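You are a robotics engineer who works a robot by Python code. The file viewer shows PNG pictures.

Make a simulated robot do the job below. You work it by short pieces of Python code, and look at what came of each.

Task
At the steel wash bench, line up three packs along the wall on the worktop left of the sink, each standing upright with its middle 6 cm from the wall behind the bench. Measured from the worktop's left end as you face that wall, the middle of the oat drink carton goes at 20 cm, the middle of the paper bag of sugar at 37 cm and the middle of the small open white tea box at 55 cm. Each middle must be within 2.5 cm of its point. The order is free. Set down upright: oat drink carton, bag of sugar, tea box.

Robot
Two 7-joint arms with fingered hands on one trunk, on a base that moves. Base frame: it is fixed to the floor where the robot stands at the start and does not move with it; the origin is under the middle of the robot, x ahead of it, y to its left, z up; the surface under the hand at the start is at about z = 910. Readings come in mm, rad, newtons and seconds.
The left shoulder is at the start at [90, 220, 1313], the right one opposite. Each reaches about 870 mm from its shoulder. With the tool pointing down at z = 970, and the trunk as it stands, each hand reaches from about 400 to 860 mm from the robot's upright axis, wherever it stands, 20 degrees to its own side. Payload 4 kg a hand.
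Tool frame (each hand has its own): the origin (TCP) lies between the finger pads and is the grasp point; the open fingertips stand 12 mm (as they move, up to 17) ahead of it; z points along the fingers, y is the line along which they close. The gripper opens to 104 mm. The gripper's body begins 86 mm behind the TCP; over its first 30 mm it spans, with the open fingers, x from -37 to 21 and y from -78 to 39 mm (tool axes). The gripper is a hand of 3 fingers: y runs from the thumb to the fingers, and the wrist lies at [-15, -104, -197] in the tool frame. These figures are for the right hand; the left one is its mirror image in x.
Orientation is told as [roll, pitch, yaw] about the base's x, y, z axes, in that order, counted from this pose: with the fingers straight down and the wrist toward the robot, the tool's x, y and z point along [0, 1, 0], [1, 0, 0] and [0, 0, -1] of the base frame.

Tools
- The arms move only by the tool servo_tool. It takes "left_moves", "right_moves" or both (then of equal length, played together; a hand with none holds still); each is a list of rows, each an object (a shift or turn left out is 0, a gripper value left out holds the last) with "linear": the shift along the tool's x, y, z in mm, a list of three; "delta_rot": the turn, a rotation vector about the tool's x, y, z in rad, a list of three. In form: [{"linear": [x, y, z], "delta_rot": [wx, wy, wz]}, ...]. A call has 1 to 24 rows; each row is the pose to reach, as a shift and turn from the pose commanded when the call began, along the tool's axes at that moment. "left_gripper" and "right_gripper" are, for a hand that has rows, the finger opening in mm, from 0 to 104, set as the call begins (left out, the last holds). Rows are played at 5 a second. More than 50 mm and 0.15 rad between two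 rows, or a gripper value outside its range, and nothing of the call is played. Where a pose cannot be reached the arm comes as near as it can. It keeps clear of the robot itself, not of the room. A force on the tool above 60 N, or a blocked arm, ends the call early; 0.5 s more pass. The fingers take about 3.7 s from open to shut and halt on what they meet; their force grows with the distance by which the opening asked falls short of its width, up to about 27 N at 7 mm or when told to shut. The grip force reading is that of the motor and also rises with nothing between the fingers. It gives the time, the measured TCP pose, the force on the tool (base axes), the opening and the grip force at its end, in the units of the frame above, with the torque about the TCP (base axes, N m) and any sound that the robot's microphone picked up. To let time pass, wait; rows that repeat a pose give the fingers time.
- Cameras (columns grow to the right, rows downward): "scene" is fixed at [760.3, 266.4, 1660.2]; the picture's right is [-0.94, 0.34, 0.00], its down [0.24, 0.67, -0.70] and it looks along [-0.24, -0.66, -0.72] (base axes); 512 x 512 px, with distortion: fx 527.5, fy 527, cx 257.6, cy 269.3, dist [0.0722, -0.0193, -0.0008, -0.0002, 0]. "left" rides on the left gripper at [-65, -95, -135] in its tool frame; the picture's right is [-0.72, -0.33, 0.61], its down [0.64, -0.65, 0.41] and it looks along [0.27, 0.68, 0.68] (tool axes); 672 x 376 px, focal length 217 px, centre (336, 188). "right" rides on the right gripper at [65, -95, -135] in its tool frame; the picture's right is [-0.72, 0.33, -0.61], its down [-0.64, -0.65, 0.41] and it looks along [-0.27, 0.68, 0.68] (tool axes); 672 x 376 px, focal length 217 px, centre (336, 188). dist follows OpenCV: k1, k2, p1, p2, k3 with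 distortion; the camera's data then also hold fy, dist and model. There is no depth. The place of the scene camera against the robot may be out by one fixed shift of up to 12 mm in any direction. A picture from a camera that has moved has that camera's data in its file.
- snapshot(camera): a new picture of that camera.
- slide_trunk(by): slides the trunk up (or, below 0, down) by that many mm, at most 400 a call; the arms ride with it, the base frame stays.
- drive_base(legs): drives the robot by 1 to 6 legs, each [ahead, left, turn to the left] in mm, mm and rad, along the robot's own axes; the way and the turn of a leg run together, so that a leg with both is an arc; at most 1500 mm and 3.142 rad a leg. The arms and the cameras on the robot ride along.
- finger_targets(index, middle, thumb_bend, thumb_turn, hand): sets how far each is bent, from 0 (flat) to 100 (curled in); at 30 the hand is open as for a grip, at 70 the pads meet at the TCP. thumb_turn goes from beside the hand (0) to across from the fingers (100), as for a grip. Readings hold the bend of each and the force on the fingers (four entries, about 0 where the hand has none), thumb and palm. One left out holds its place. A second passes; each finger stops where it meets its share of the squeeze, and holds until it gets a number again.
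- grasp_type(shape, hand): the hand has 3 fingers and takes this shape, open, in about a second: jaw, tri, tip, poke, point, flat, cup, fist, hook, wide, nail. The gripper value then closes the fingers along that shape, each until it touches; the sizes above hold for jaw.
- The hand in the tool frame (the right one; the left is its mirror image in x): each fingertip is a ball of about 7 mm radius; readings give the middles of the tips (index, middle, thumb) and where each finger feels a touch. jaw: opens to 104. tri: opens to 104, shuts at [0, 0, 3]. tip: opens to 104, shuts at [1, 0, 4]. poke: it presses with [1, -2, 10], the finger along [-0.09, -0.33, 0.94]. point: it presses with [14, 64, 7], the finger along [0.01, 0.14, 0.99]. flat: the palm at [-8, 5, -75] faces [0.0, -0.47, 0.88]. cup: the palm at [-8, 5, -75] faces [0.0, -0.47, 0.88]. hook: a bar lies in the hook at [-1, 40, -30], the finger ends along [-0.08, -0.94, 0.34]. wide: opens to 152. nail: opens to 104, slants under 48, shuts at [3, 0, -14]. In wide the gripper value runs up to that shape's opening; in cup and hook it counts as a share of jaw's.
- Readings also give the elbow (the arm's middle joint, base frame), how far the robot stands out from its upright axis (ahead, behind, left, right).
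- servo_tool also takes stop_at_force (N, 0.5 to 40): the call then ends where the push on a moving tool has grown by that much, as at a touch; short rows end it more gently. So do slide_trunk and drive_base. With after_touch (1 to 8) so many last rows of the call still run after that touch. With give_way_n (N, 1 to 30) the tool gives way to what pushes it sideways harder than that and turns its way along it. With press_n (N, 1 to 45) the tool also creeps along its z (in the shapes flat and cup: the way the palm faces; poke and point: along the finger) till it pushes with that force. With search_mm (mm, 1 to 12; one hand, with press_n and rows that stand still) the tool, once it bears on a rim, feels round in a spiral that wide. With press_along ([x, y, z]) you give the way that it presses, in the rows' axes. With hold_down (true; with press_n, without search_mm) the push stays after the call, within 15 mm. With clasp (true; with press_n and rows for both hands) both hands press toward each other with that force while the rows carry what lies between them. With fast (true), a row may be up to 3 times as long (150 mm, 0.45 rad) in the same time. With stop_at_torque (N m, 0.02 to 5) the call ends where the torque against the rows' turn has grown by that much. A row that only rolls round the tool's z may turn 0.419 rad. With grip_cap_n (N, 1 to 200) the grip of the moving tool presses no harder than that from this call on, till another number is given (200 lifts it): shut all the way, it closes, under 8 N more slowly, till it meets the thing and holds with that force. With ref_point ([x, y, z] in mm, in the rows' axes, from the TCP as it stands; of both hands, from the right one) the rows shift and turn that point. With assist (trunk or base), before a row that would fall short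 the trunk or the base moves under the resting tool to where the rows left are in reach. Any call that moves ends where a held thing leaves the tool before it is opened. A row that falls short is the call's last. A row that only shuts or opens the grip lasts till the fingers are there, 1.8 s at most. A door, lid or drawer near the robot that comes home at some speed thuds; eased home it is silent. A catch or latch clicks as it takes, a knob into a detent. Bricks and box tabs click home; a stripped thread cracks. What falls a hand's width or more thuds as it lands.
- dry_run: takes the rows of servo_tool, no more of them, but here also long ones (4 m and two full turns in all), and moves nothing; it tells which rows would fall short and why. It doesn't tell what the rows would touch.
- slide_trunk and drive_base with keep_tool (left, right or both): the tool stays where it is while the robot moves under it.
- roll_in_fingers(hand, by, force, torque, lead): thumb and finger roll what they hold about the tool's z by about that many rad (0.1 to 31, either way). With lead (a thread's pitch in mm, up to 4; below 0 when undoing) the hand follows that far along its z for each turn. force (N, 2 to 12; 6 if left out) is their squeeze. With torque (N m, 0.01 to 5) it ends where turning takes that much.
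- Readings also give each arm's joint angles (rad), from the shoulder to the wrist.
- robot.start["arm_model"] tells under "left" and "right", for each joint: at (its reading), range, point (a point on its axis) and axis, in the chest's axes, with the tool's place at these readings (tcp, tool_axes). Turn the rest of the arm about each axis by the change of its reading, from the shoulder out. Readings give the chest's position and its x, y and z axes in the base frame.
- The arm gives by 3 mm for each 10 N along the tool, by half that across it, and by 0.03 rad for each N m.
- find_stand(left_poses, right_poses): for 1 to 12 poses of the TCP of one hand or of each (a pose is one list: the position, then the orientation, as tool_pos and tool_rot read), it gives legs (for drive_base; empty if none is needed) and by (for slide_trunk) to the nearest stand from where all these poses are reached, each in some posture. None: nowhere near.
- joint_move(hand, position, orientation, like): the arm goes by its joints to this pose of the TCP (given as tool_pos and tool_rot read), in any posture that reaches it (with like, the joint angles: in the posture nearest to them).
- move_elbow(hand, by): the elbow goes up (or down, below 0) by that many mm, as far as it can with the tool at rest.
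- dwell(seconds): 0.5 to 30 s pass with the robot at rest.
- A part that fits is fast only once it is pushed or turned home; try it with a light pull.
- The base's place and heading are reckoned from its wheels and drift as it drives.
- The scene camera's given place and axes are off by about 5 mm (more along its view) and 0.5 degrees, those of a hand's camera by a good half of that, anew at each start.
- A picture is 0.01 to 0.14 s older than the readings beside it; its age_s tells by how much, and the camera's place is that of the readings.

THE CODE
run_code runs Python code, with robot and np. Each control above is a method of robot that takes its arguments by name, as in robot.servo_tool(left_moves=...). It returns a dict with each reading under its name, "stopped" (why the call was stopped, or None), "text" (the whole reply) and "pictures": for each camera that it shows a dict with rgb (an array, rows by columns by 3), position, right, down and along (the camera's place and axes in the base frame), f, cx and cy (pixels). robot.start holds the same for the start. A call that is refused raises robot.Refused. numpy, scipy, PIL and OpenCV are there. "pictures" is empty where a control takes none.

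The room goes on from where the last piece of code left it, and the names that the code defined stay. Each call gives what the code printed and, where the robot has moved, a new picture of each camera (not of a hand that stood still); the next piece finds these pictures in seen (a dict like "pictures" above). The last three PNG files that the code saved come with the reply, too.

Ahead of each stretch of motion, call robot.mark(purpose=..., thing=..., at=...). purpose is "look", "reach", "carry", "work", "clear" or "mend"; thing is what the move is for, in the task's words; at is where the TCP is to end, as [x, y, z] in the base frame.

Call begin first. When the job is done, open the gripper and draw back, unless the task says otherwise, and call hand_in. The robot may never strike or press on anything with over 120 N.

Request:
begin()

```text
The code runs in /workdir/runs/start0.
t: 0.0
left_tool_pos: [583.7, -108.6, 1232.1]
left_tool_rot: [0.001, 0.002, 0.002]
left_wrist_force: [0.5, 0.4, 0.3]
left_moment: [0.02, 0.03, 0.01]
left_finger_gap: 103.4
left_finger_force: 0.1
left_shape: jaw
left_bend: [30.0, 30.0, 30.0, 97.0]
left_finger forces: [0.0, 0.1, 0.0, 0.1, 0.1, 0.0]
left_fingertips: [[-6.3, 57.4, 2.6], [11.1, 59.5, 4.1], [-0.9, -59.6, 1.9]]
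left_joint angles: [1.36, 0.134, -0.623, 1.497, 0.508, -1.96, 1.037]
left_elbow: [401.1, 167.2, 1252.4]
right_tool_pos: [329.1, -468.3, 1205.9]
right_tool_rot: [0.0, 0.004, -0.001]
right_wrist_force: [-0.4, -0.9, -0.4]
right_moment: [0.01, -0.02, -0.02]
right_finger_gap: 103.6
right_finger_force: 0.0
right_shape: jaw
right_bend: [30.0, 30.0, 30.0, 97.0]
right_finger forces: [0.0, 0.1, 0.1, 0.1, 0.0, 0.1]
right_fingertips: [[7.2, 58.9, 2.8], [-10.3, 59.2, 3.8], [0.7, -59.3, 1.8]]
right_joint angles: [-0.445, 1.1, 1.087, 2.286, 1.48, -1.665, 0.211]
right_elbow: [-13.9, -517.3, 1192.8]
trunk travel left (down, up): [-712.0, 228.0]
robot x, y, heading: [-1.4, 3.1, -0.002]
stands out: [660.0, 307.0, 305.0, 583.0]
chest position: [1.6, -2.9, 1295.7]
chest axes: [[1.0, 0.0, -0.0019], [0.0, 1.0, 0.0024], [0.0019, -0.0024, 1.0]]
at 0 s; pictures: scene, right, left
```

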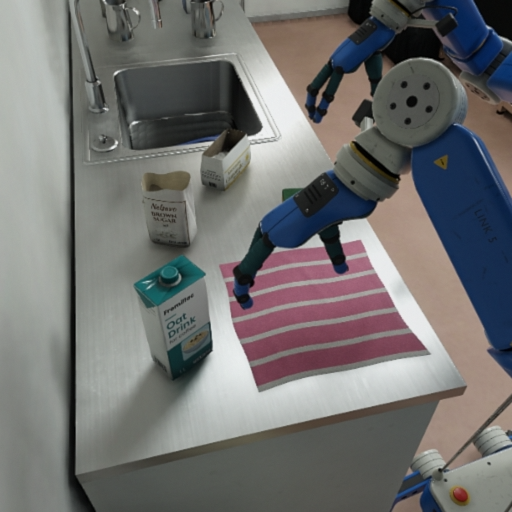

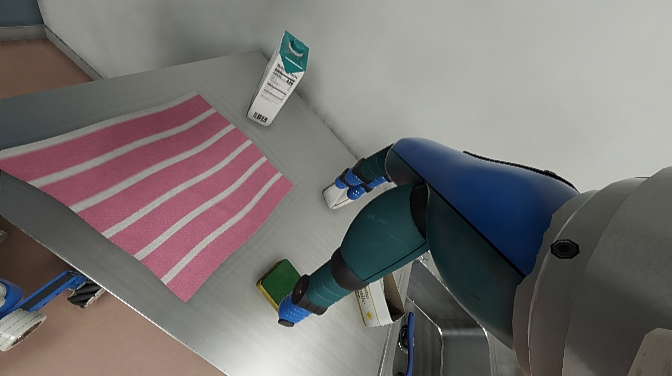

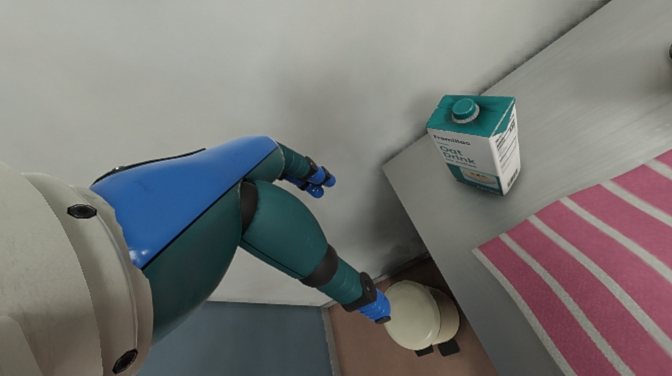

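```python
import cv2, json
from PIL import Image
S=robot.start
print(S.keys())
for k,p in S['pictures'].items():
    print(k,{a:b for a,b in p.items() if a!='rgb'})
    Image.fromarray(p['rgb']).resize((p['rgb'].shape[1]*2,p['rgb'].shape[0]*2),Image.LANCZOS).save(f'{k}0.png')
print(json.dumps(S['arm_model']))
```

```text
dict_keys(['stopped', 'text', 't', 'left_tool_pos', 'left_tool_rot', 'left_wrist_force', 'left_moment', 'left_finger_gap', 'left_finger_force', 'left_shape', 'left_bend', 'left_finger forces', 'left_fingertips', 'left_joint angles', 'left_elbow', 'right_tool_pos', 'right_tool_rot', 'right_wrist_force', 'right_moment', 'right_finger_gap', 'right_finger_force', 'right_shape', 'right_bend', 'right_finger forces', 'right_fingertips', 'right_joint angles', 'right_elbow', 'trunk travel left (down, up)', 'robot x, y, heading', 'stands out', 'chest position', 'chest axes', 'pictures', 'arm_model'])
scene {'position': array([ 760.3,  266.4, 1660.2]), 'right': array([-0.9404,  0.3401,  0.    ]), 'down': array([ 0.2434,  0.673 , -0.6984]), 'along': array([-0.2375, -0.6567, -0.7157]), 'f': 527.5, 'cx': 257.6, 'cy': 269.3, 'fy': 527.0, 'dist': array([ 0.0722, -0.0193, -0.0008, -0.0002,  0.    ]), 'model': 'radial', 'age_s': 0.045}
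right {'position': array([ 236. , -403.7, 1339.5]), 'right': array([ 0.3274, -0.7198,  0.6121]), 'down': array([-0.6529, -0.6406, -0.4041]), 'along': array([ 0.6831, -0.2673, -0.6797]), 'f': 216.8, 'cx': 336.0, 'cy': 188.0, 'age_s': 0.029}
left {'position': array([ 488.5, -174.7, 1366.2]), 'right': array([-0.3249, -0.7192, -0.6142]), 'down': array([-0.6539,  0.64  , -0.4036]), 'along': array([ 0.6832,  0.2705, -0.6782]), 'f': 216.8, 'cx': 336.0, 'cy': 188.0, 'age_s': 0.022}
{"left": {"at": [1.35909, 0.13404, -0.62326, 1.49749, 0.50807, -1.96053, 1.03707], "range": [[-1.15192, 2.96706], [-0.40143, 2.56563], [-2.56563, 2.56563], [0.03491, 2.51327], [-2.86234, 2.86234], [-2.00713, 2.00713], [-3.00197, 3.00197]], "point": [[67.5, 158.1, 0.6], [87.7, 223.3, 16.1], [180.3, 214.0, -7.4], [398.7, 168.5, -43.9], [442.3, 86.0, 7.8], [474.0, -86.8, 136.2], [507.2, -86.9, 92.4]], "axis": [[0.0006, -0.956, -0.2932], [0.2084, -0.2867, 0.9351], [-0.9647, 0.0972, 0.2448], [-0.2524, -0.6066, -0.7539], [-0.1456, 0.7941, -0.5901], [-0.686, -0.5109, -0.5182], [-0.6041, 0.0029, 0.7969]], "slides": [false, false, false, false, false, false, false], "tcp": [579.0, -102.6, -60.6], "tool_axes": [[-0.0001, 1.0, -0.0037], [1.0, 0.0002, 0.0029], [0.0029, -0.0037, -1.0]]}, "right": {"at": [-0.44541, 1.10043, 1.08804, 2.28568, 1.47986, -1.66574, 0.21084], "range": [[-1.15192, 2.96706], [-0.40143, 2.56563], [-2.56563, 2.56563], [0.03491, 2.51327], [-2.86234, 2.86234], [-2.00713, 2.00713], [-3.00197, 3.00197]], "point": [[67.5, -151.9, 1.4], [58.6, -221.3, 3.4], [29.9, -305.0, -33.7], [-16.4, -514.7, -104.1], [64.0, -522.3, -34.4], [220.4, -476.3, 109.8], [253.6, -476.5, 66.0]], "axis": [[-0.0006, -0.9546, 0.2978], [-0.9032, 0.1283, 0.4095], [-0.2993, -0.8722, -0.3869], [-0.6572, -0.1055, 0.7463], [0.7186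, 0.2111, 0.6626], [0.1669, -0.9773, 0.1304], [0.604, -0.0032, -0.797]], "slides": [false, false, false, false, false, false, false], "tcp": [325.3, -462.0, -87.2], "tool_axes": [[-0.0001, 1.0, -0.004], [1.0, 0.0001, 0.0027], [0.0027, -0.004, -1.0]]}}
at 0 s; pictures: scene0.png, right0.png, left0.png
```

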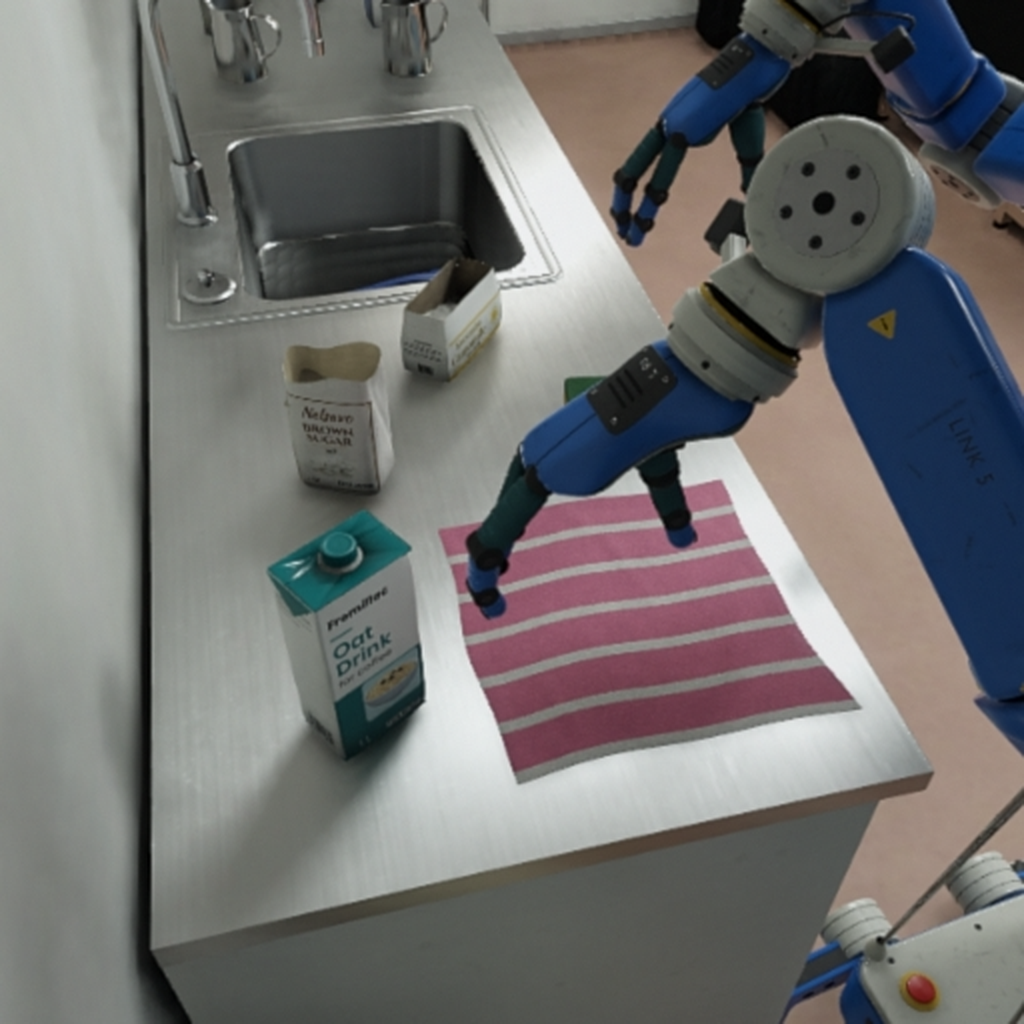

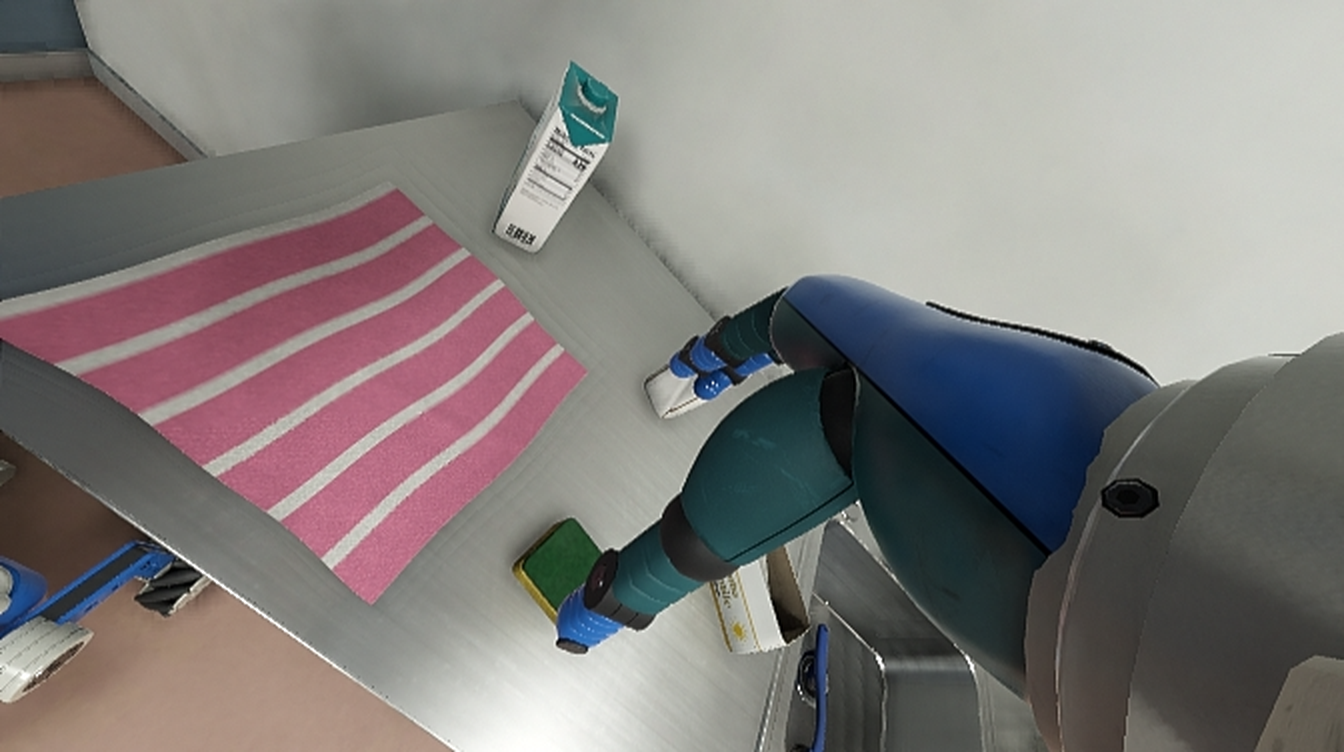

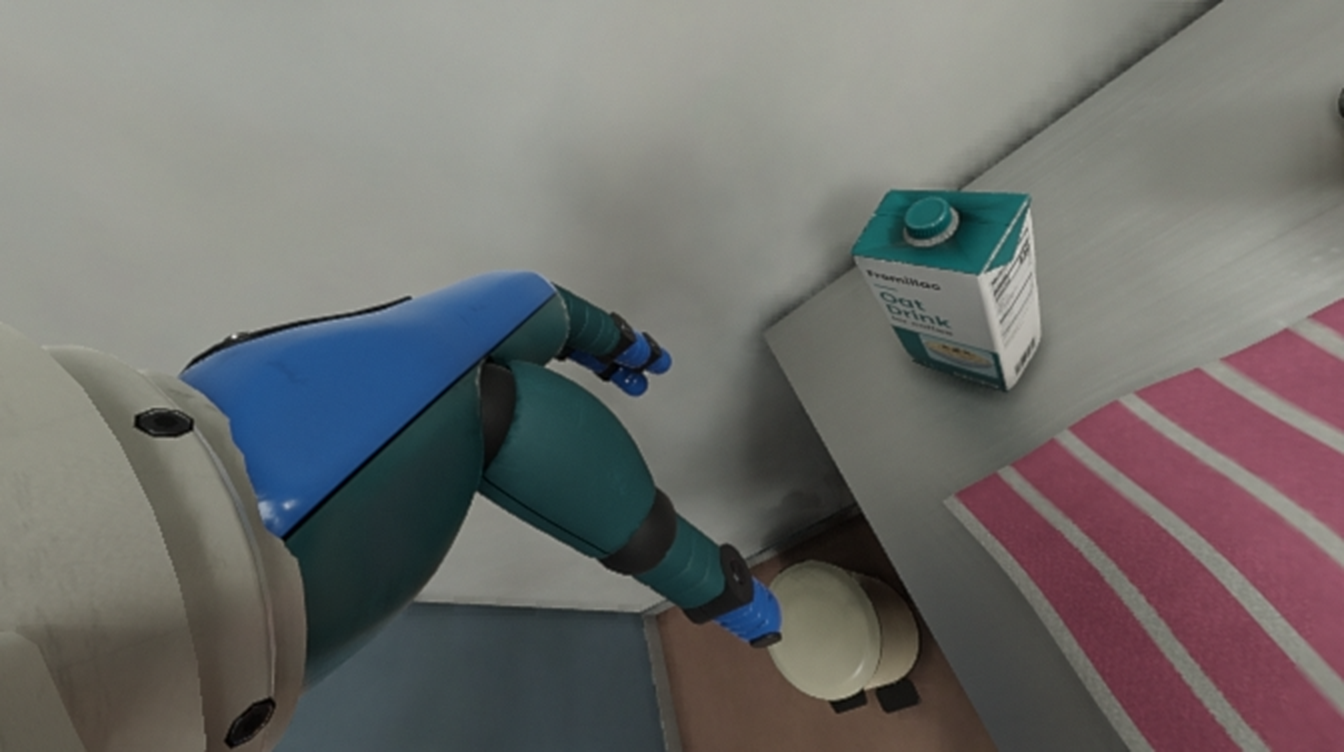

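```python
from scipy.spatial.transform import Rotation as Rot
P0={k:dict(v) for k,v in S['pictures'].items()}
def ray(p,u,v):
    if 'dist' in p and p.get('dist') is not None:
        K=np.array([[p['f'],0,p['cx']],[0,p['fy'],p['cy']],[0,0,1]])
        xy=cv2.undistortPoints(np.array([[[u,v]]],float),K,np.array(p['dist'],float))[0,0]
    else:
        xy=[(u-p['cx'])/p['f'],(v-p['cy'])/p['f']]
    d=xy[0]*np.array(p['right'])+xy[1]*np.array(p['down'])+np.array(p['along'])
    return np.array(p['position'],float),d/np.linalg.norm(d)
def onz(p,u,v,z=910):
    o,d=ray(p,u,v); return o+d*(z-o[2])/d[2]
def proj(p,X):
    X=np.array(X,float)-p['position']
    c=np.array([X@p['right'],X@p['down'],X@p['along']])
    if 'dist' in p and p.get('dist') is not None:
        K=np.array([[p['f'],0,p['cx']],[0,p['fy'],p['cy']],[0,0,1]])
        return cv2.projectPoints(c[None],np.zeros(3),np.zeros(3),K,np.array(p['dist'],float))[0][0,0]
    return np.array([p['cx']+p['f']*c[0]/c[2],p['cy']+p['f']*c[1]/c[2]])
def tri(obs):
    A=np.zeros((3,3));b=np.zeros(3);rs=[ray(*o) for o in obs]
    for o,d in rs:
        M=np.eye(3)-np.outer(d,d);A+=M;b+=M@o
    X=np.linalg.solve(A,b)
    return X.round(1),[round(float(np.linalg.norm((np.eye(3)-np.outer(d,d))@(X-o))),1) for o,d in rs]
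def crop(p,x0,y0,x1,y1,s,name,grid=10):
    im=Image.fromarray(p['rgb'][y0:y1,x0:x1]).resize(((x1-x0)*s,(y1-y0)*s),Image.BICUBIC)
    a=np.array(im)
    for x in range((x0//grid+1)*grid,x1,grid):
        X=int((x-x0+0.5)*s); cv2.line(a,(X,0),(X,8),(255,0,0),1); cv2.putText(a,str(x),(X-12,20),0,0.38,(255,0,0),1)
        for y in range((y0//grid+1)*grid,y1,grid):
            Y=int((y-y0+0.5)*s); cv2.circle(a,(X,Y),1,(255,255,0),-1)
    for y in range((y0//grid+1)*grid,y1,grid):
        Y=int((y-y0+0.5)*s); cv2.line(a,(0,Y),(8,Y),(255,0,0),1); cv2.putText(a,str(y),(10,Y+4),0,0.38,(255,0,0),1)
    Image.fromarray(a).save(name)
sc,L0,R0=P0['scene'],P0['left'],P0['right']
print('corner back-left',tri([(sc,76,474.5),(L0,381.5,166.5),(R0,259,49.5)]))
print('towel', tri([(sc,259,391),(L0,472,249.5),(R0,196,91)]))
print('towel2', tri([(sc,219.5,264.5),(R0,293.5,186.5)]))
print('towel3', tri([(sc,361,240),(R0,185.5,301.5)]))
for n,uv in dict(bl=(76,474.5),fl=(466,386),f2=(243,12),b2=(72,20),b3=(74,250)).items(): print(n,onz(sc,*uv))
crop(sc,120,240,230,390,7,'a.png')
crop(sc,125,120,265,260,7,'b.png')
crop(L0,410,80,540,210,7,'c.png')
```

```text
corner back-left (array([ 897. , -135.6,  905.2]), [6.9, 5.4, 4.2])
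towel (array([ 603.4, -170. ,  905.3]), [4.8, 4.3, 2.7])
towel2 (array([ 577.1, -469.7,  902. ]), [1.2, 1.2])
towel3 (array([ 273.4, -437.5,  901.3]), [0.7, 0.7])
bl [ 893.06192849 -125.79419092  910.        ]
fl [284.32941335 -59.14879958 910.        ]
f2 [  111.78457264 -1684.41885029   910.        ]
b2 [  709.58980503 -1805.22798112   910.        ]
b3 [ 845.25319604 -601.17515362  910.        ]
at 0 s; pictures: a.png, b.png, c.png
```

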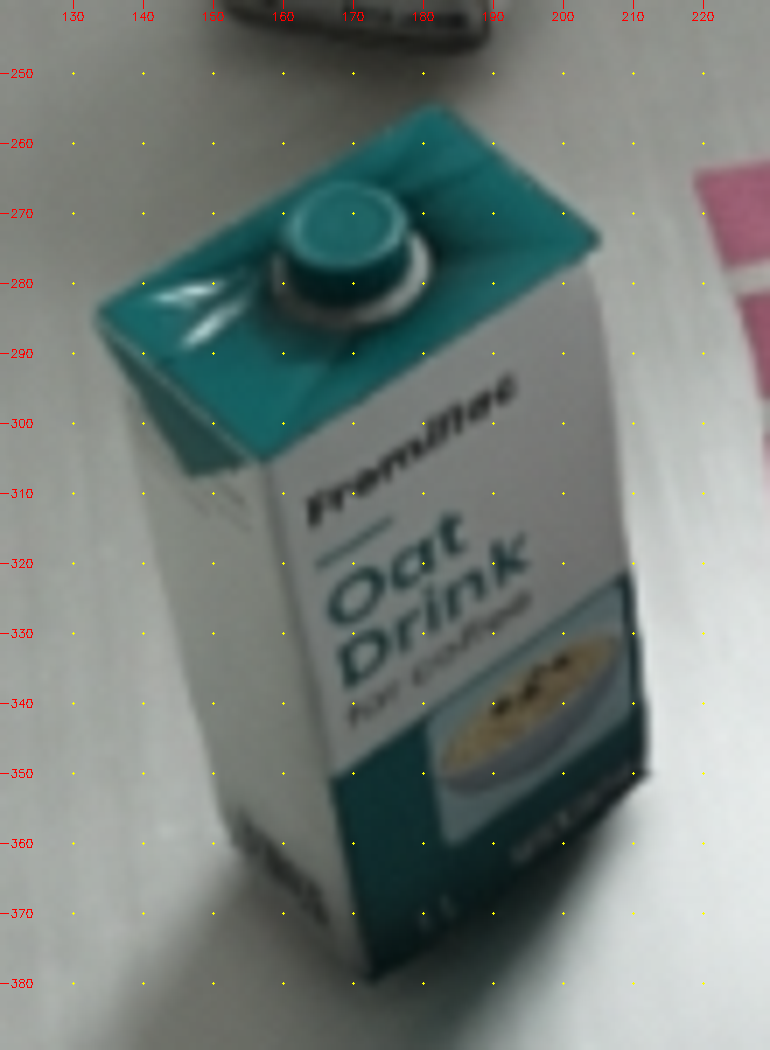

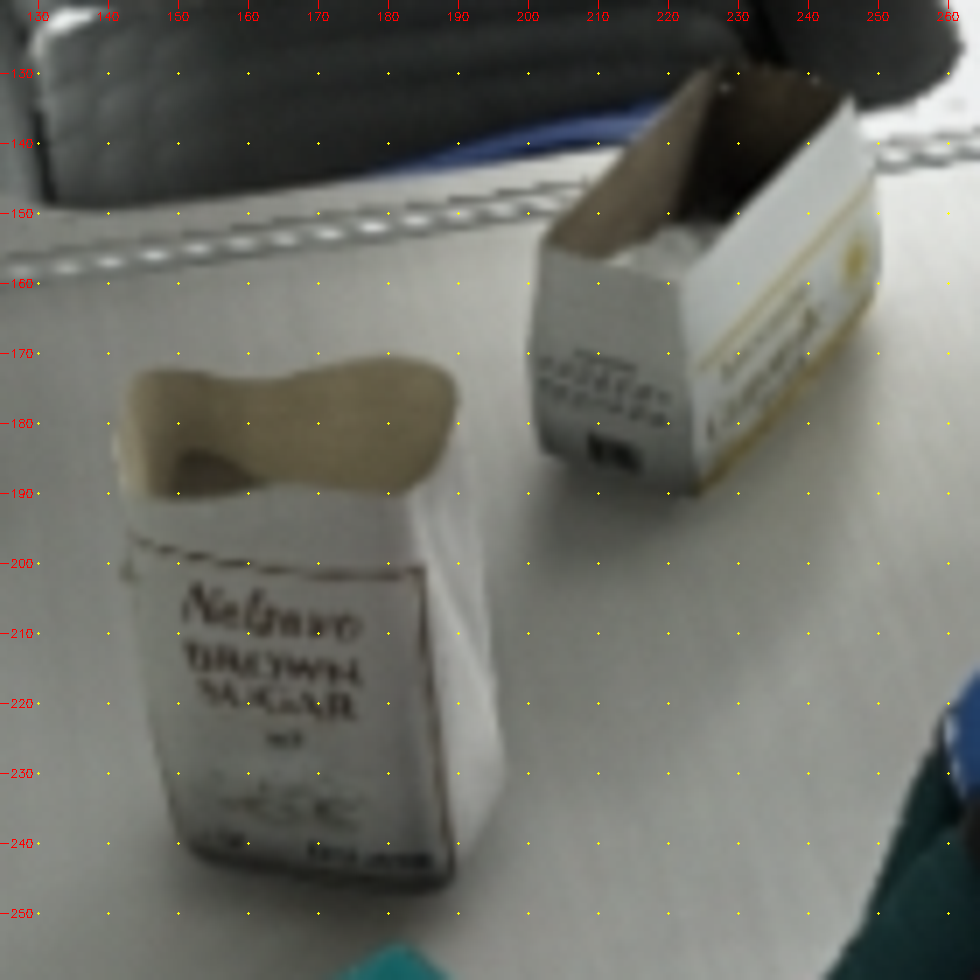

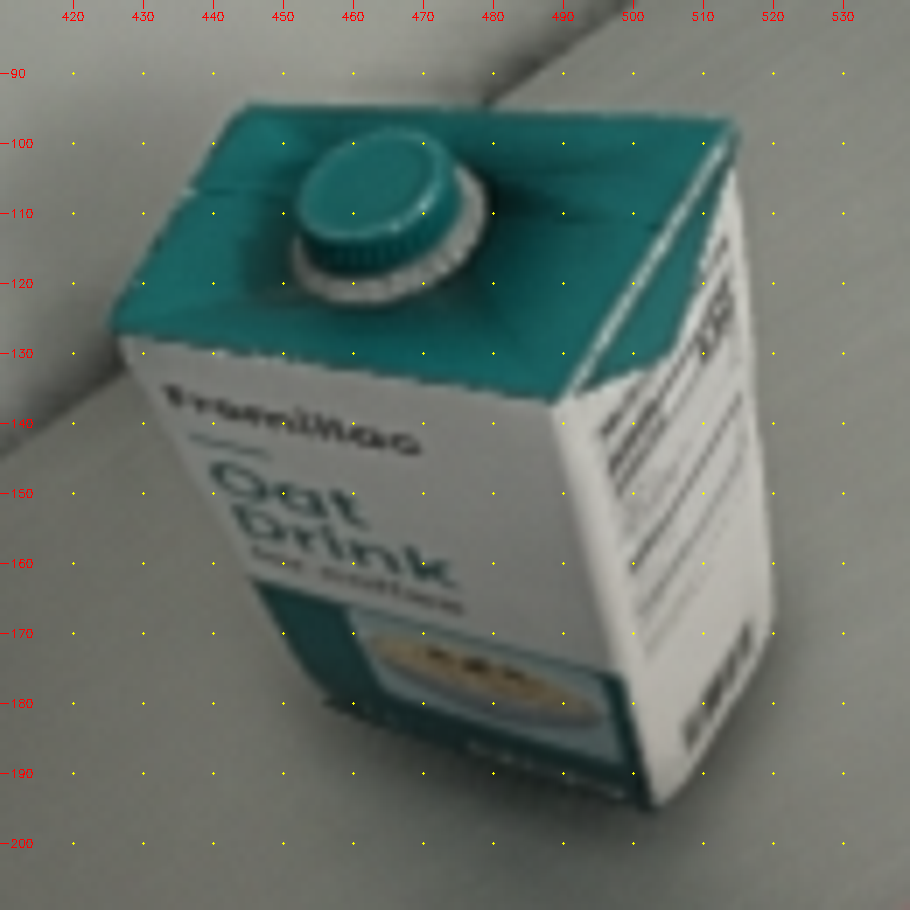

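```python
crop(R0,225,20,325,135,8,'a.png')
crop(R0,305,150,420,340,5,'b.png')
crop(sc,55,440,125,500,12,'c.png')
print('top FL',tri([(sc,157,305.3),(L0,425,126.5)]))
print('top FR',tri([(sc,205.3,274),(L0,490,137)]))
print('top BR',tri([(sc,182,254),(L0,515,97)]))
print('top BL',tri([(sc,133,284),(L0,444.5,94.3)]))
print('cap',tri([(sc,169,271.3),(L0,463.3,106)]))
print('bot FL',tri([(sc,172.5,380),(L0,456,180)]))
print('bot FR',tri([(sc,212.3,350),(L0,503,195)]))
```

```text
top FL (array([ 730.7, -240.4, 1093. ]), [4.1, 4.1])
top FR (array([ 649.5, -277.3, 1090.9]), [3.3, 3.3])
top BR (array([ 671.5, -330.5, 1092.2]), [3.7, 3.7])
top BL (array([ 754.5, -293.6, 1092.9]), [4.6, 4.6])
cap (array([ 700.8, -285.9, 1107.5]), [4.0, 4.0])
bot FL (array([ 731.3, -242.2,  898. ]), [4.1, 4.1])
bot FR (array([ 651.4, -277.8,  897.4]), [3.7, 3.7])
at 0 s; pictures: a.png, b.png, c.png
```

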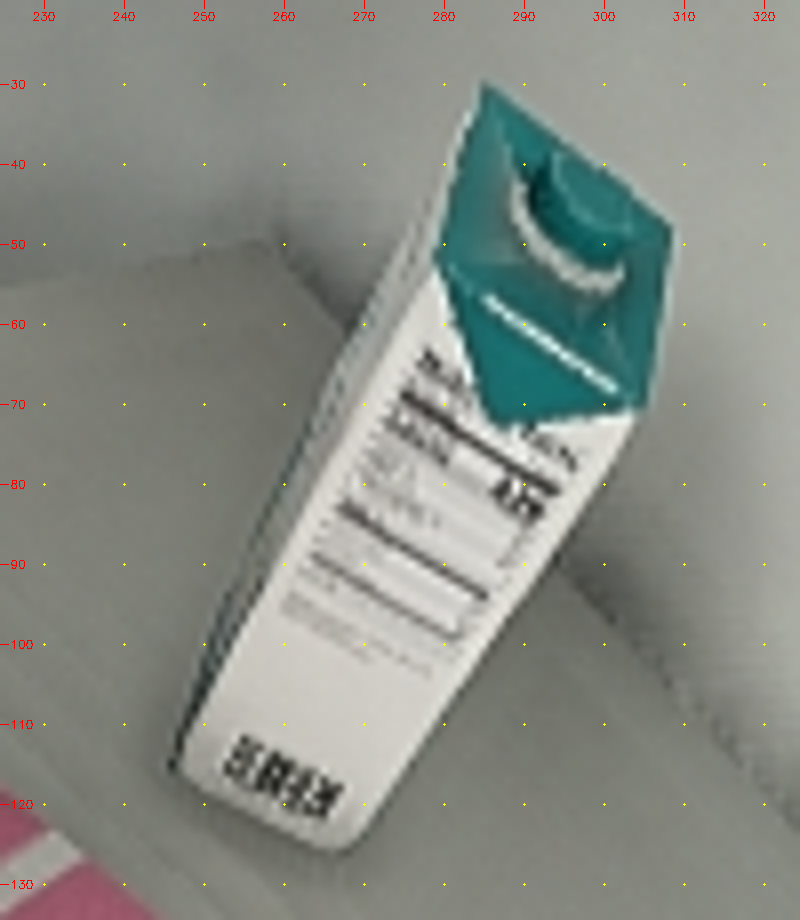

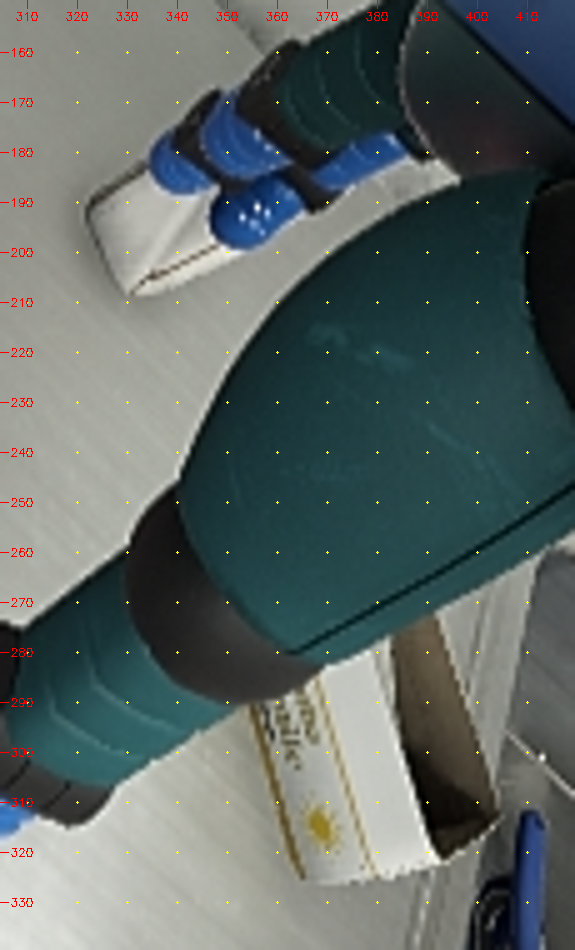

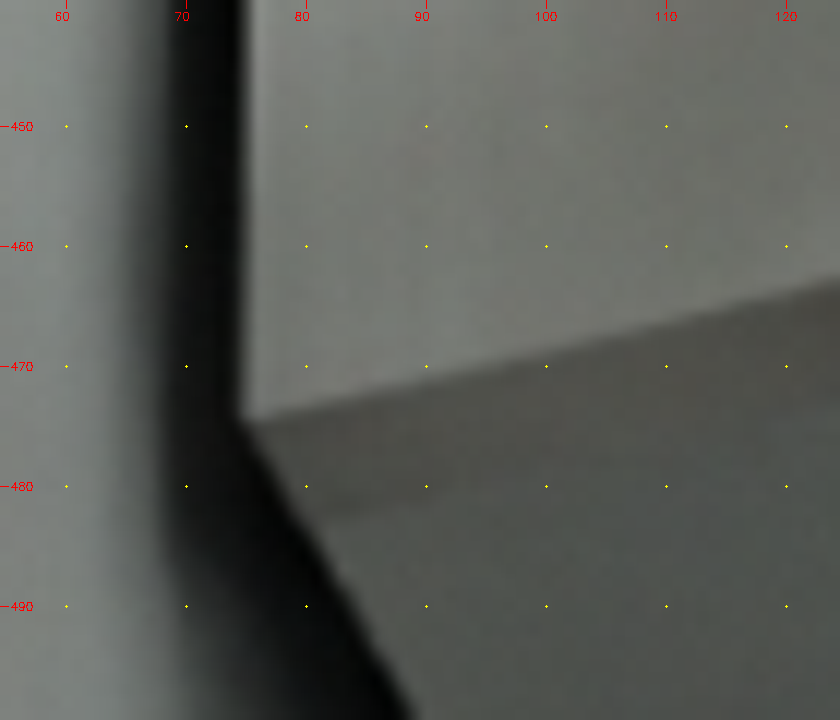

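```python
crop(R0,0,0,140,110,7,'a.png')
crop(L0,300,140,460,330,5,'b.png')
crop(sc,400,330,490,420,9,'c.png')
```

```text
at 0 s; pictures: a.png, b.png, c.png
```

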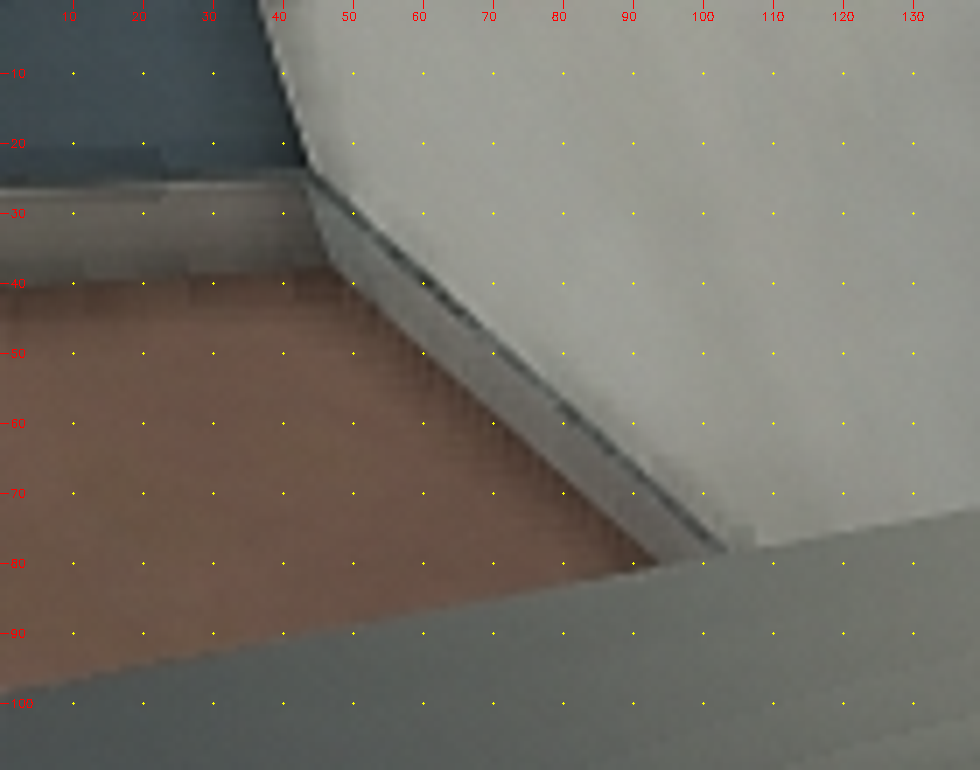

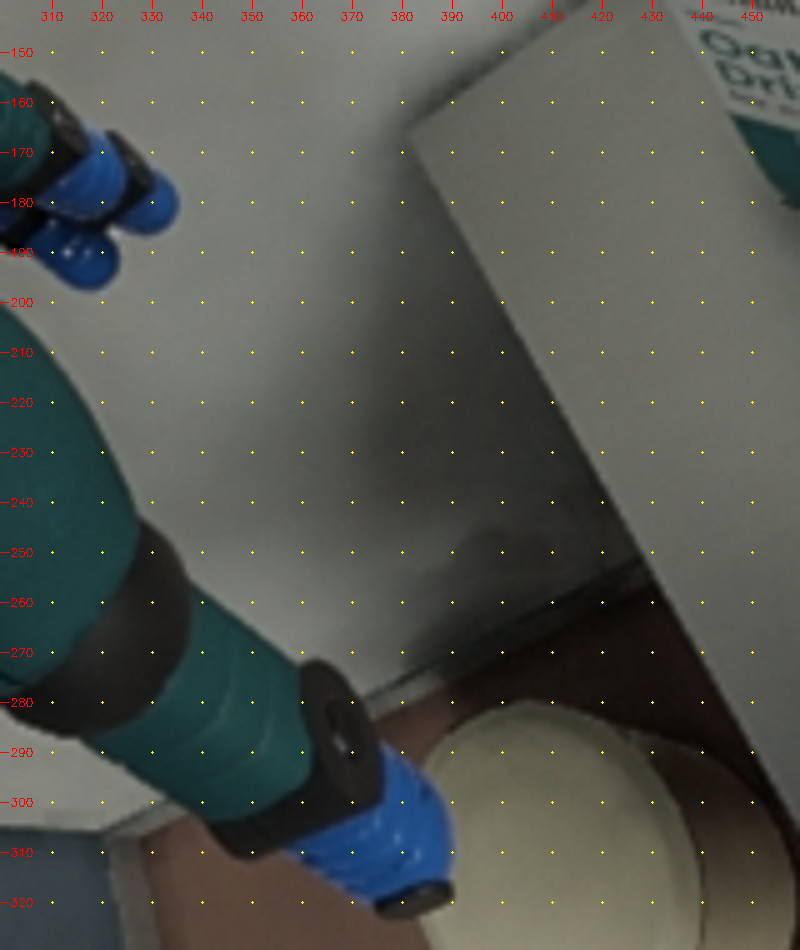

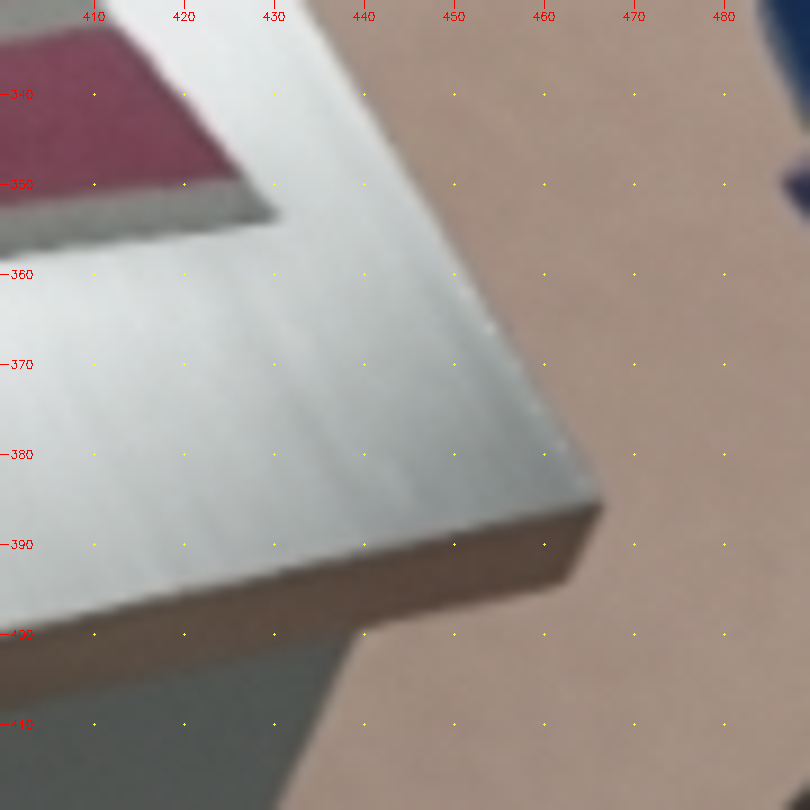

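```python
from scipy.ndimage import map_coordinates, gaussian_filter
from scipy.optimize import least_squares
def edgepts(p,a,b,n=12,w=3):
    g=gaussian_filter(p['rgb'].astype(float),(0.6,0.6,0))
    a=np.array(a,float);b=np.array(b,float);t=(b-a)/np.linalg.norm(b-a);nn=np.array([-t[1],t[0]])
    out=[];ss=np.arange(-w,w+.01,.1)
    for f in np.linspace(0,1,n):
        c=a+f*(b-a);prof=0
        for k in range(-3,4):
            q=c+k*t+ss[:,None]*nn
            prof=prof+np.stack([map_coordinates(g[...,ch],[q[:,1],q[:,0]],order=3,mode='nearest') for ch in range(3)],1)
        d=np.linalg.norm(np.gradient(prof,axis=0),axis=1)
        out.append(c+ss[np.argmax(d)]*nn)
    return np.array(out)
E=[('scene','back',edgepts(sc,(74.7,465),(73,60),12)),
   ('scene','left',edgepts(sc,(90,471),(455,388),12)),
   ('scene','front',edgepts(sc,(462,378),(372,228),8,4)),
   ('scene','front',edgepts(sc,(320,139),(255,30),6,4)),
   ('left','left',edgepts(L0,(385,173),(495,366),10,4)),
   ('left','back',edgepts(L0,(490,88),(605,4),8,3)),
   ('left','back',edgepts(L0,(388,161),(420,138),3,3)),
   ('right','left',edgepts(R0,(10,97),(140,72),8,3)),
   ('right','front',edgepts(R0,(10,222),(215,368),8,4)),
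   ('right','foot',edgepts(R0,(51,42),(89,76),5,2)),
]
for c,n,pts in E:
    print(c,n,[tuple(onz(P0[c],*q,z=0 if n=='foot' else 903)[:2].round(0)) for q in pts])
print(onz(L0,375,285,0),onz(L0,428,257,0),onz(L0,327,307,0),onz(R0,47,38,0))
```

```text
scene back [(np.float64(894.0), np.float64(-144.0)), (np.float64(888.0), np.float64(-203.0)), (np.float64(881.0), np.float64(-269.0)), (np.float64(873.0), np.float64(-342.0)), (np.float64(864.0), np.float64(-425.0)), (np.float64(854.0), np.float64(-519.0)), (np.float64(843.0), np.float64(-627.0)), (np.float64(829.0), np.float64(-751.0)), (np.float64(814.0), np.float64(-894.0)), (np.float64(796.0), np.float64(-1063.0)), (np.float64(774.0), np.float64(-1262.0)), (np.float64(749.0), np.float64(-1503.0))]
scene left [(np.float64(875.0), np.float64(-127.0)), (np.float64(829.0), np.float64(-123.0)), (np.float64(781.0), np.float64(-117.0)), (np.float64(732.0), np.float64(-112.0)), (np.float64(682.0), np.float64(-107.0)), (np.float64(631.0), np.float64(-101.0)), (np.float64(578.0), np.float64(-95.0)), (np.float64(524.0), np.float64(-89.0)), (np.float64(469.0), np.float64(-84.0)), (np.float64(413.0), np.float64(-78.0)), (np.float64(356.0), np.float64(-72.0)), (np.float64(298.0), np.float64(-66.0))]
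scene front [(np.float64(277.0), np.float64(-77.0)), (np.float64(272.0), np.float64(-120.0)), (np.float64(267.0), np.float64(-167.0)), (np.float64(261.0), np.float64(-217.0)), (np.float64(256.0), np.float64(-271.0)), (np.float64(249.0), np.float64(-329.0)), (np.float64(242.0), np.float64(-393.0)), (np.float64(235.0), np.float64(-461.0))]
scene front [(np.float64(197.0), np.float64(-820.0)), (np.float64(185.0), np.float64(-933.0)), (np.float64(171.0), np.float64(-1058.0)), (np.float64(157.0), np.float64(-1198.0)), (np.float64(139.0), np.float64(-1356.0)), (np.float64(120.0), np.float64(-1534.0))]
left left [(np.float64(873.0), np.float64(-136.0)), (np.float64(796.0), np.float64(-127.0)), (np.float64(730.0), np.float64(-119.0)), (np.float64(674.0), np.float64(-113.0)), (np.float64(626.0), np.float64(-107.0)), (np.float64(584.0), np.float64(-102.0)), (np.float64(547.0), np.float64(-98.0)), (np.float64(515.0), np.float64(-94.0)), (np.float64(485.0), np.float64(-91.0)), (np.float64(459.0), np.float64(-88.0))]
left back [(np.float64(867.0), np.float64(-443.0)), (np.float64(862.0), np.float64(-479.0)), (np.float64(858.0), np.float64(-514.0)), (np.float64(854.0), np.float64(-548.0)), (np.float64(850.0), np.float64(-579.0)), (np.float64(847.0), np.float64(-610.0)), (np.float64(843.0), np.float64(-638.0)), (np.float64(840.0), np.float64(-666.0))]
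left back [(np.float64(899.0), np.float64(-164.0)), (np.float64(893.0), np.float64(-215.0)), (np.float64(887.0), np.float64(-262.0))]
right left [(np.float64(378.0), np.float64(-73.0)), (np.float64(397.0), np.float64(-74.0)), (np.float64(417.0), np.float64(-76.0)), (np.float64(439.0), np.float64(-79.0)), (np.float64(463.0), np.float64(-82.0)), (np.float64(490.0), np.float64(-84.0)), (np.float64(519.0), np.float64(-88.0)), (np.float64(552.0), np.float64(-92.0))]
right front [(np.float64(259.0), np.float64(-216.0)), (np.float64(255.0), np.float64(-254.0)), (np.float64(250.0), np.float64(-294.0)), (np.float64(245.0), np.float64(-336.0)), (np.float64(241.0), np.float64(-380.0)), (np.float64(235.0), np.float64(-428.0)), (np.float64(230.0), np.float64(-478.0)), (np.float64(224.0), np.float64(-532.0))]
right foot [(np.float64(1005.0), np.float64(826.0)), (np.float64(998.0), np.float64(773.0)), (np.float64(993.0), np.float64(720.0)), (np.float64(986.0), np.float64(666.0)), (np.float64(980.0), np.float64(610.0))]
[956.72594691 427.82858529   0.        ] [920.15469517  41.62372664   0.        ] [1016.3397316   843.65313998    0.        ] [1005.29280598  846.99160228    0.        ]
at 0 s; pictures: none, as the robot has not moved
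```

```python
np.set_printoptions(precision=1,suppress=True,linewidth=150)
def adj(p,d):
    q=dict(p);R=Rot.from_rotvec(d[3:6]).as_matrix()
    q['position']=p['position']+d[:3]
    for k in('right','down','along'): q[k]=R@p[k]
    return q
PT={'tFL':[('scene',157,305.3),('left',425,126.5),('right',285,29.3)],
'tFR':[('scene',205.3,274),('left',490,137),('right',278.5,52)],
'tBR':[('scene',182,254),('left',515,97),('right',305,70.5)],
'tBL':[('scene',133,284),('left',444.5,94.3),('right',308.7,48)],
'cap':[('scene',169,271.3),('left',463.3,106),('right',298.5,43.5)],
'bFL':[('scene',172.5,380),('left',456,180)],
'bFR':[('scene',212.3,350),('left',503,195),('right',246,116)],
'bBR':[('left',520.5,168),('right',267.5,126.5)],
'tw1':[('scene',259,391),('left',472,249.5),('right',196,91)],
'tw2':[('scene',219.5,264.5),('right',293.5,186.5)],
'tw3':[('scene',361,240),('right',185.5,301.5)],
'teaTR':[('scene',246,133.5),('right',393,322)],
'teaTB':[('scene',227,128),('right',404.5,312.5)],
}
names=list(PT)
X0=[tri([(P0[c],u,v) for c,u,v in PT[n]])[0] for n in names]
cn=['scene','left','right']
def unpack(x):
    return {c:adj(P0[c],x[6*i:6*i+6]) for i,c in enumerate(cn)},x[18:24],x[24:].reshape(-1,3)
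def res(x):
    C,(bx,by,bz,th,dep,foot),X=unpack(x);r=[]
    n=np.array([np.cos(th),np.sin(th),0]);l=np.array([-np.sin(th),np.cos(th),0]);B=np.array([bx,by,bz])
    for i,(sp,sr) in enumerate([(8,.007),(2.5,.005),(2.5,.005)]):
        r+=list(x[6*i:6*i+3]/sp)+list(x[6*i+3:6*i+6]/sr)
    for nm,Xi in zip(names,X):
        for c,u,v in PT[nm]: r+=list((proj(C[c],Xi)-[u,v])/0.7)
        if nm[0]=='b': r.append((Xi[2]-bz)/1)
        if nm[:2]=='tw': r.append((Xi[2]-bz-2)/2)
    for c,e,pts in E:
        for q in pts:
            Q=onz(C[c],*q,z=0 if e=='foot' else bz)-B
            r.append({'back':Q@n,'left':Q@l,'front':Q@n+dep,'foot':(Q@n-foot)/3}[e]/1.5)
    r.append((bz-910)/8)
    return np.array(r)
x0=np.r_[np.zeros(18),898,-137,903,-.108,620,0,np.ravel(X0)]
sol=least_squares(res,x0,x_scale='jac')
C0,bp,X=unpack(sol.x)
print(sol.cost,bp,np.degrees(bp[3]))
for i,c in enumerate(cn): print(c,sol.x[6*i:6*i+3],np.degrees(sol.x[6*i+3:6*i+6]).round(2).tolist())
for n,x in zip(names,X): print(n,x)
cov=np.linalg.inv(sol.jac.T@sol.jac);print(np.sqrt(np.diag(cov))[18:24])
s=C0['scene'];bz=bp[2]
print('sugar bottom',onz(s,150.5,242,bz),onz(s,189,247,bz),onz(s,197,231,bz),onz(C0['right'],321.5,191,bz),onz(C0['right'],331,209,bz))
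print('tea bottom',onz(s,202,184.5,bz),onz(s,224.5,190.5,bz),onz(s,249.5,163,bz),onz(C0['right'],365,325.5,bz))
```

```text
10.740979002549093 [ 892.5 -136.2  908.9   -0.1  620.2    5. ] -6.41685204962289
scene [ 0.  -6.7  2.7] [-0.05, 0.08, -0.3]
left [-0.3  1.6 -0.4] [0.05, 0.22, 0.24]
right [ 0.3 -0.9  0.3] [-0.04, 0.05, -0.12]
tFL [ 725.8 -238.5 1100.8]
tFR [ 645.4 -273.8 1100.2]
tBR [ 667.3 -326.2 1100.8]
tBL [ 749.5 -291.2 1100. ]
cap [ 696.3 -282.9 1115.5]
bFL [ 725.8 -240.3  909. ]
bFR [ 647.4 -274.7  909.2]
bBR [ 669.6 -327.7  909.2]
tw1 [ 600.1 -172.2  910.3]
tw2 [ 572.5 -471.   909.9]
tw3 [ 272.6 -438.1  910.7]
teaTR [ 402.  -794.4  988.2]
teaTB [ 437.3 -828.9  988.6]
[4.6 2.6 3.9 0.  4.8 7.7]
sugar bottom [ 688.6 -585.   908.9] [ 616.9 -542.6  908.9] [ 587.7 -585.4  908.9] [ 622.3 -540.9  908.9] [ 595.3 -589.4  908.9]
tea bottom [ 531.8 -741.2  908.9] [ 488.9 -701.   908.9] [ 396.7 -785.9  908.9] [ 392.9 -793.7  908.9]
at 0 s; pictures: none, as the robot has not moved
```

```python
crop(sc,220,160,360,320,6,'a.png')
def ony(p,u,v,y):
    o,d=ray(p,u,v); return o+d*(y-o[1])/d[1]
T=np.array(S['left_tool_pos'])
for nm,(u,v) in dict(mcp=(266,240),mcp_out=(260,222),pip=(244,275),pip_out=(233,272),dip_out=(233,292),tip=(246,303),thumb=(341,268)).items():
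    q=ony(s,u,v,T[1]+(0 if nm=='thumb' else 11))-T; print(nm,'y',q[0].round(),'z',-q[2].round())
for t in S['left_fingertips']: print(proj(s,T+[t[1],t[0],-t[2]]))
for z in (1030,1040,1050,1060,1070): print(z,onz(s,165,181,z),onz(s,144,190,z),onz(s,183,190,z),onz(s,189,173,z),onz(s,145,173,z))
```

```text
mcp y 36.0 z -80.0
mcp_out y 43.0 z -105.0
pip y 60.0 z -38.0
pip_out y 71.0 z -47.0
dip_out y 72.0 z -17.0
tip y 58.0 z 6.0
thumb y -62.0 z 4.0
[241.6 289.5]
[245. 302.]
[339.2 266.5]
1030 [ 634.6 -616.4 1030. ] [ 679.9 -601.4 1030. ] [ 608.4 -575.8 1030. ] [ 582.6 -626.6 1030. ] [ 666.3 -656.5 1030. ]
1040 [ 636.6 -602.6 1040. ] [ 681.2 -587.8 1040. ] [ 610.8 -562.6 1040. ] [ 585.4 -612.6 1040. ] [ 667.8 -642.  1040. ]
1050 [ 638.6 -588.7 1050. ] [ 682.4 -574.2 1050. ] [ 613.2 -549.4 1050. ] [ 588.2 -598.6 1050. ] [ 669.3 -627.5 1050. ]
1060 [ 640.6 -574.9 1060. ] [ 683.7 -560.6 1060. ] [ 615.6 -536.2 1060. ] [ 591.  -584.6 1060. ] [ 670.8 -613.  1060. ]
1070 [ 642.6 -561.  1070. ] [ 685. -547. 1070.] [ 618. -523. 1070.] [ 593.8 -570.6 1070. ] [ 672.2 -598.6 1070. ]
at 0 s; pictures: a.png
```

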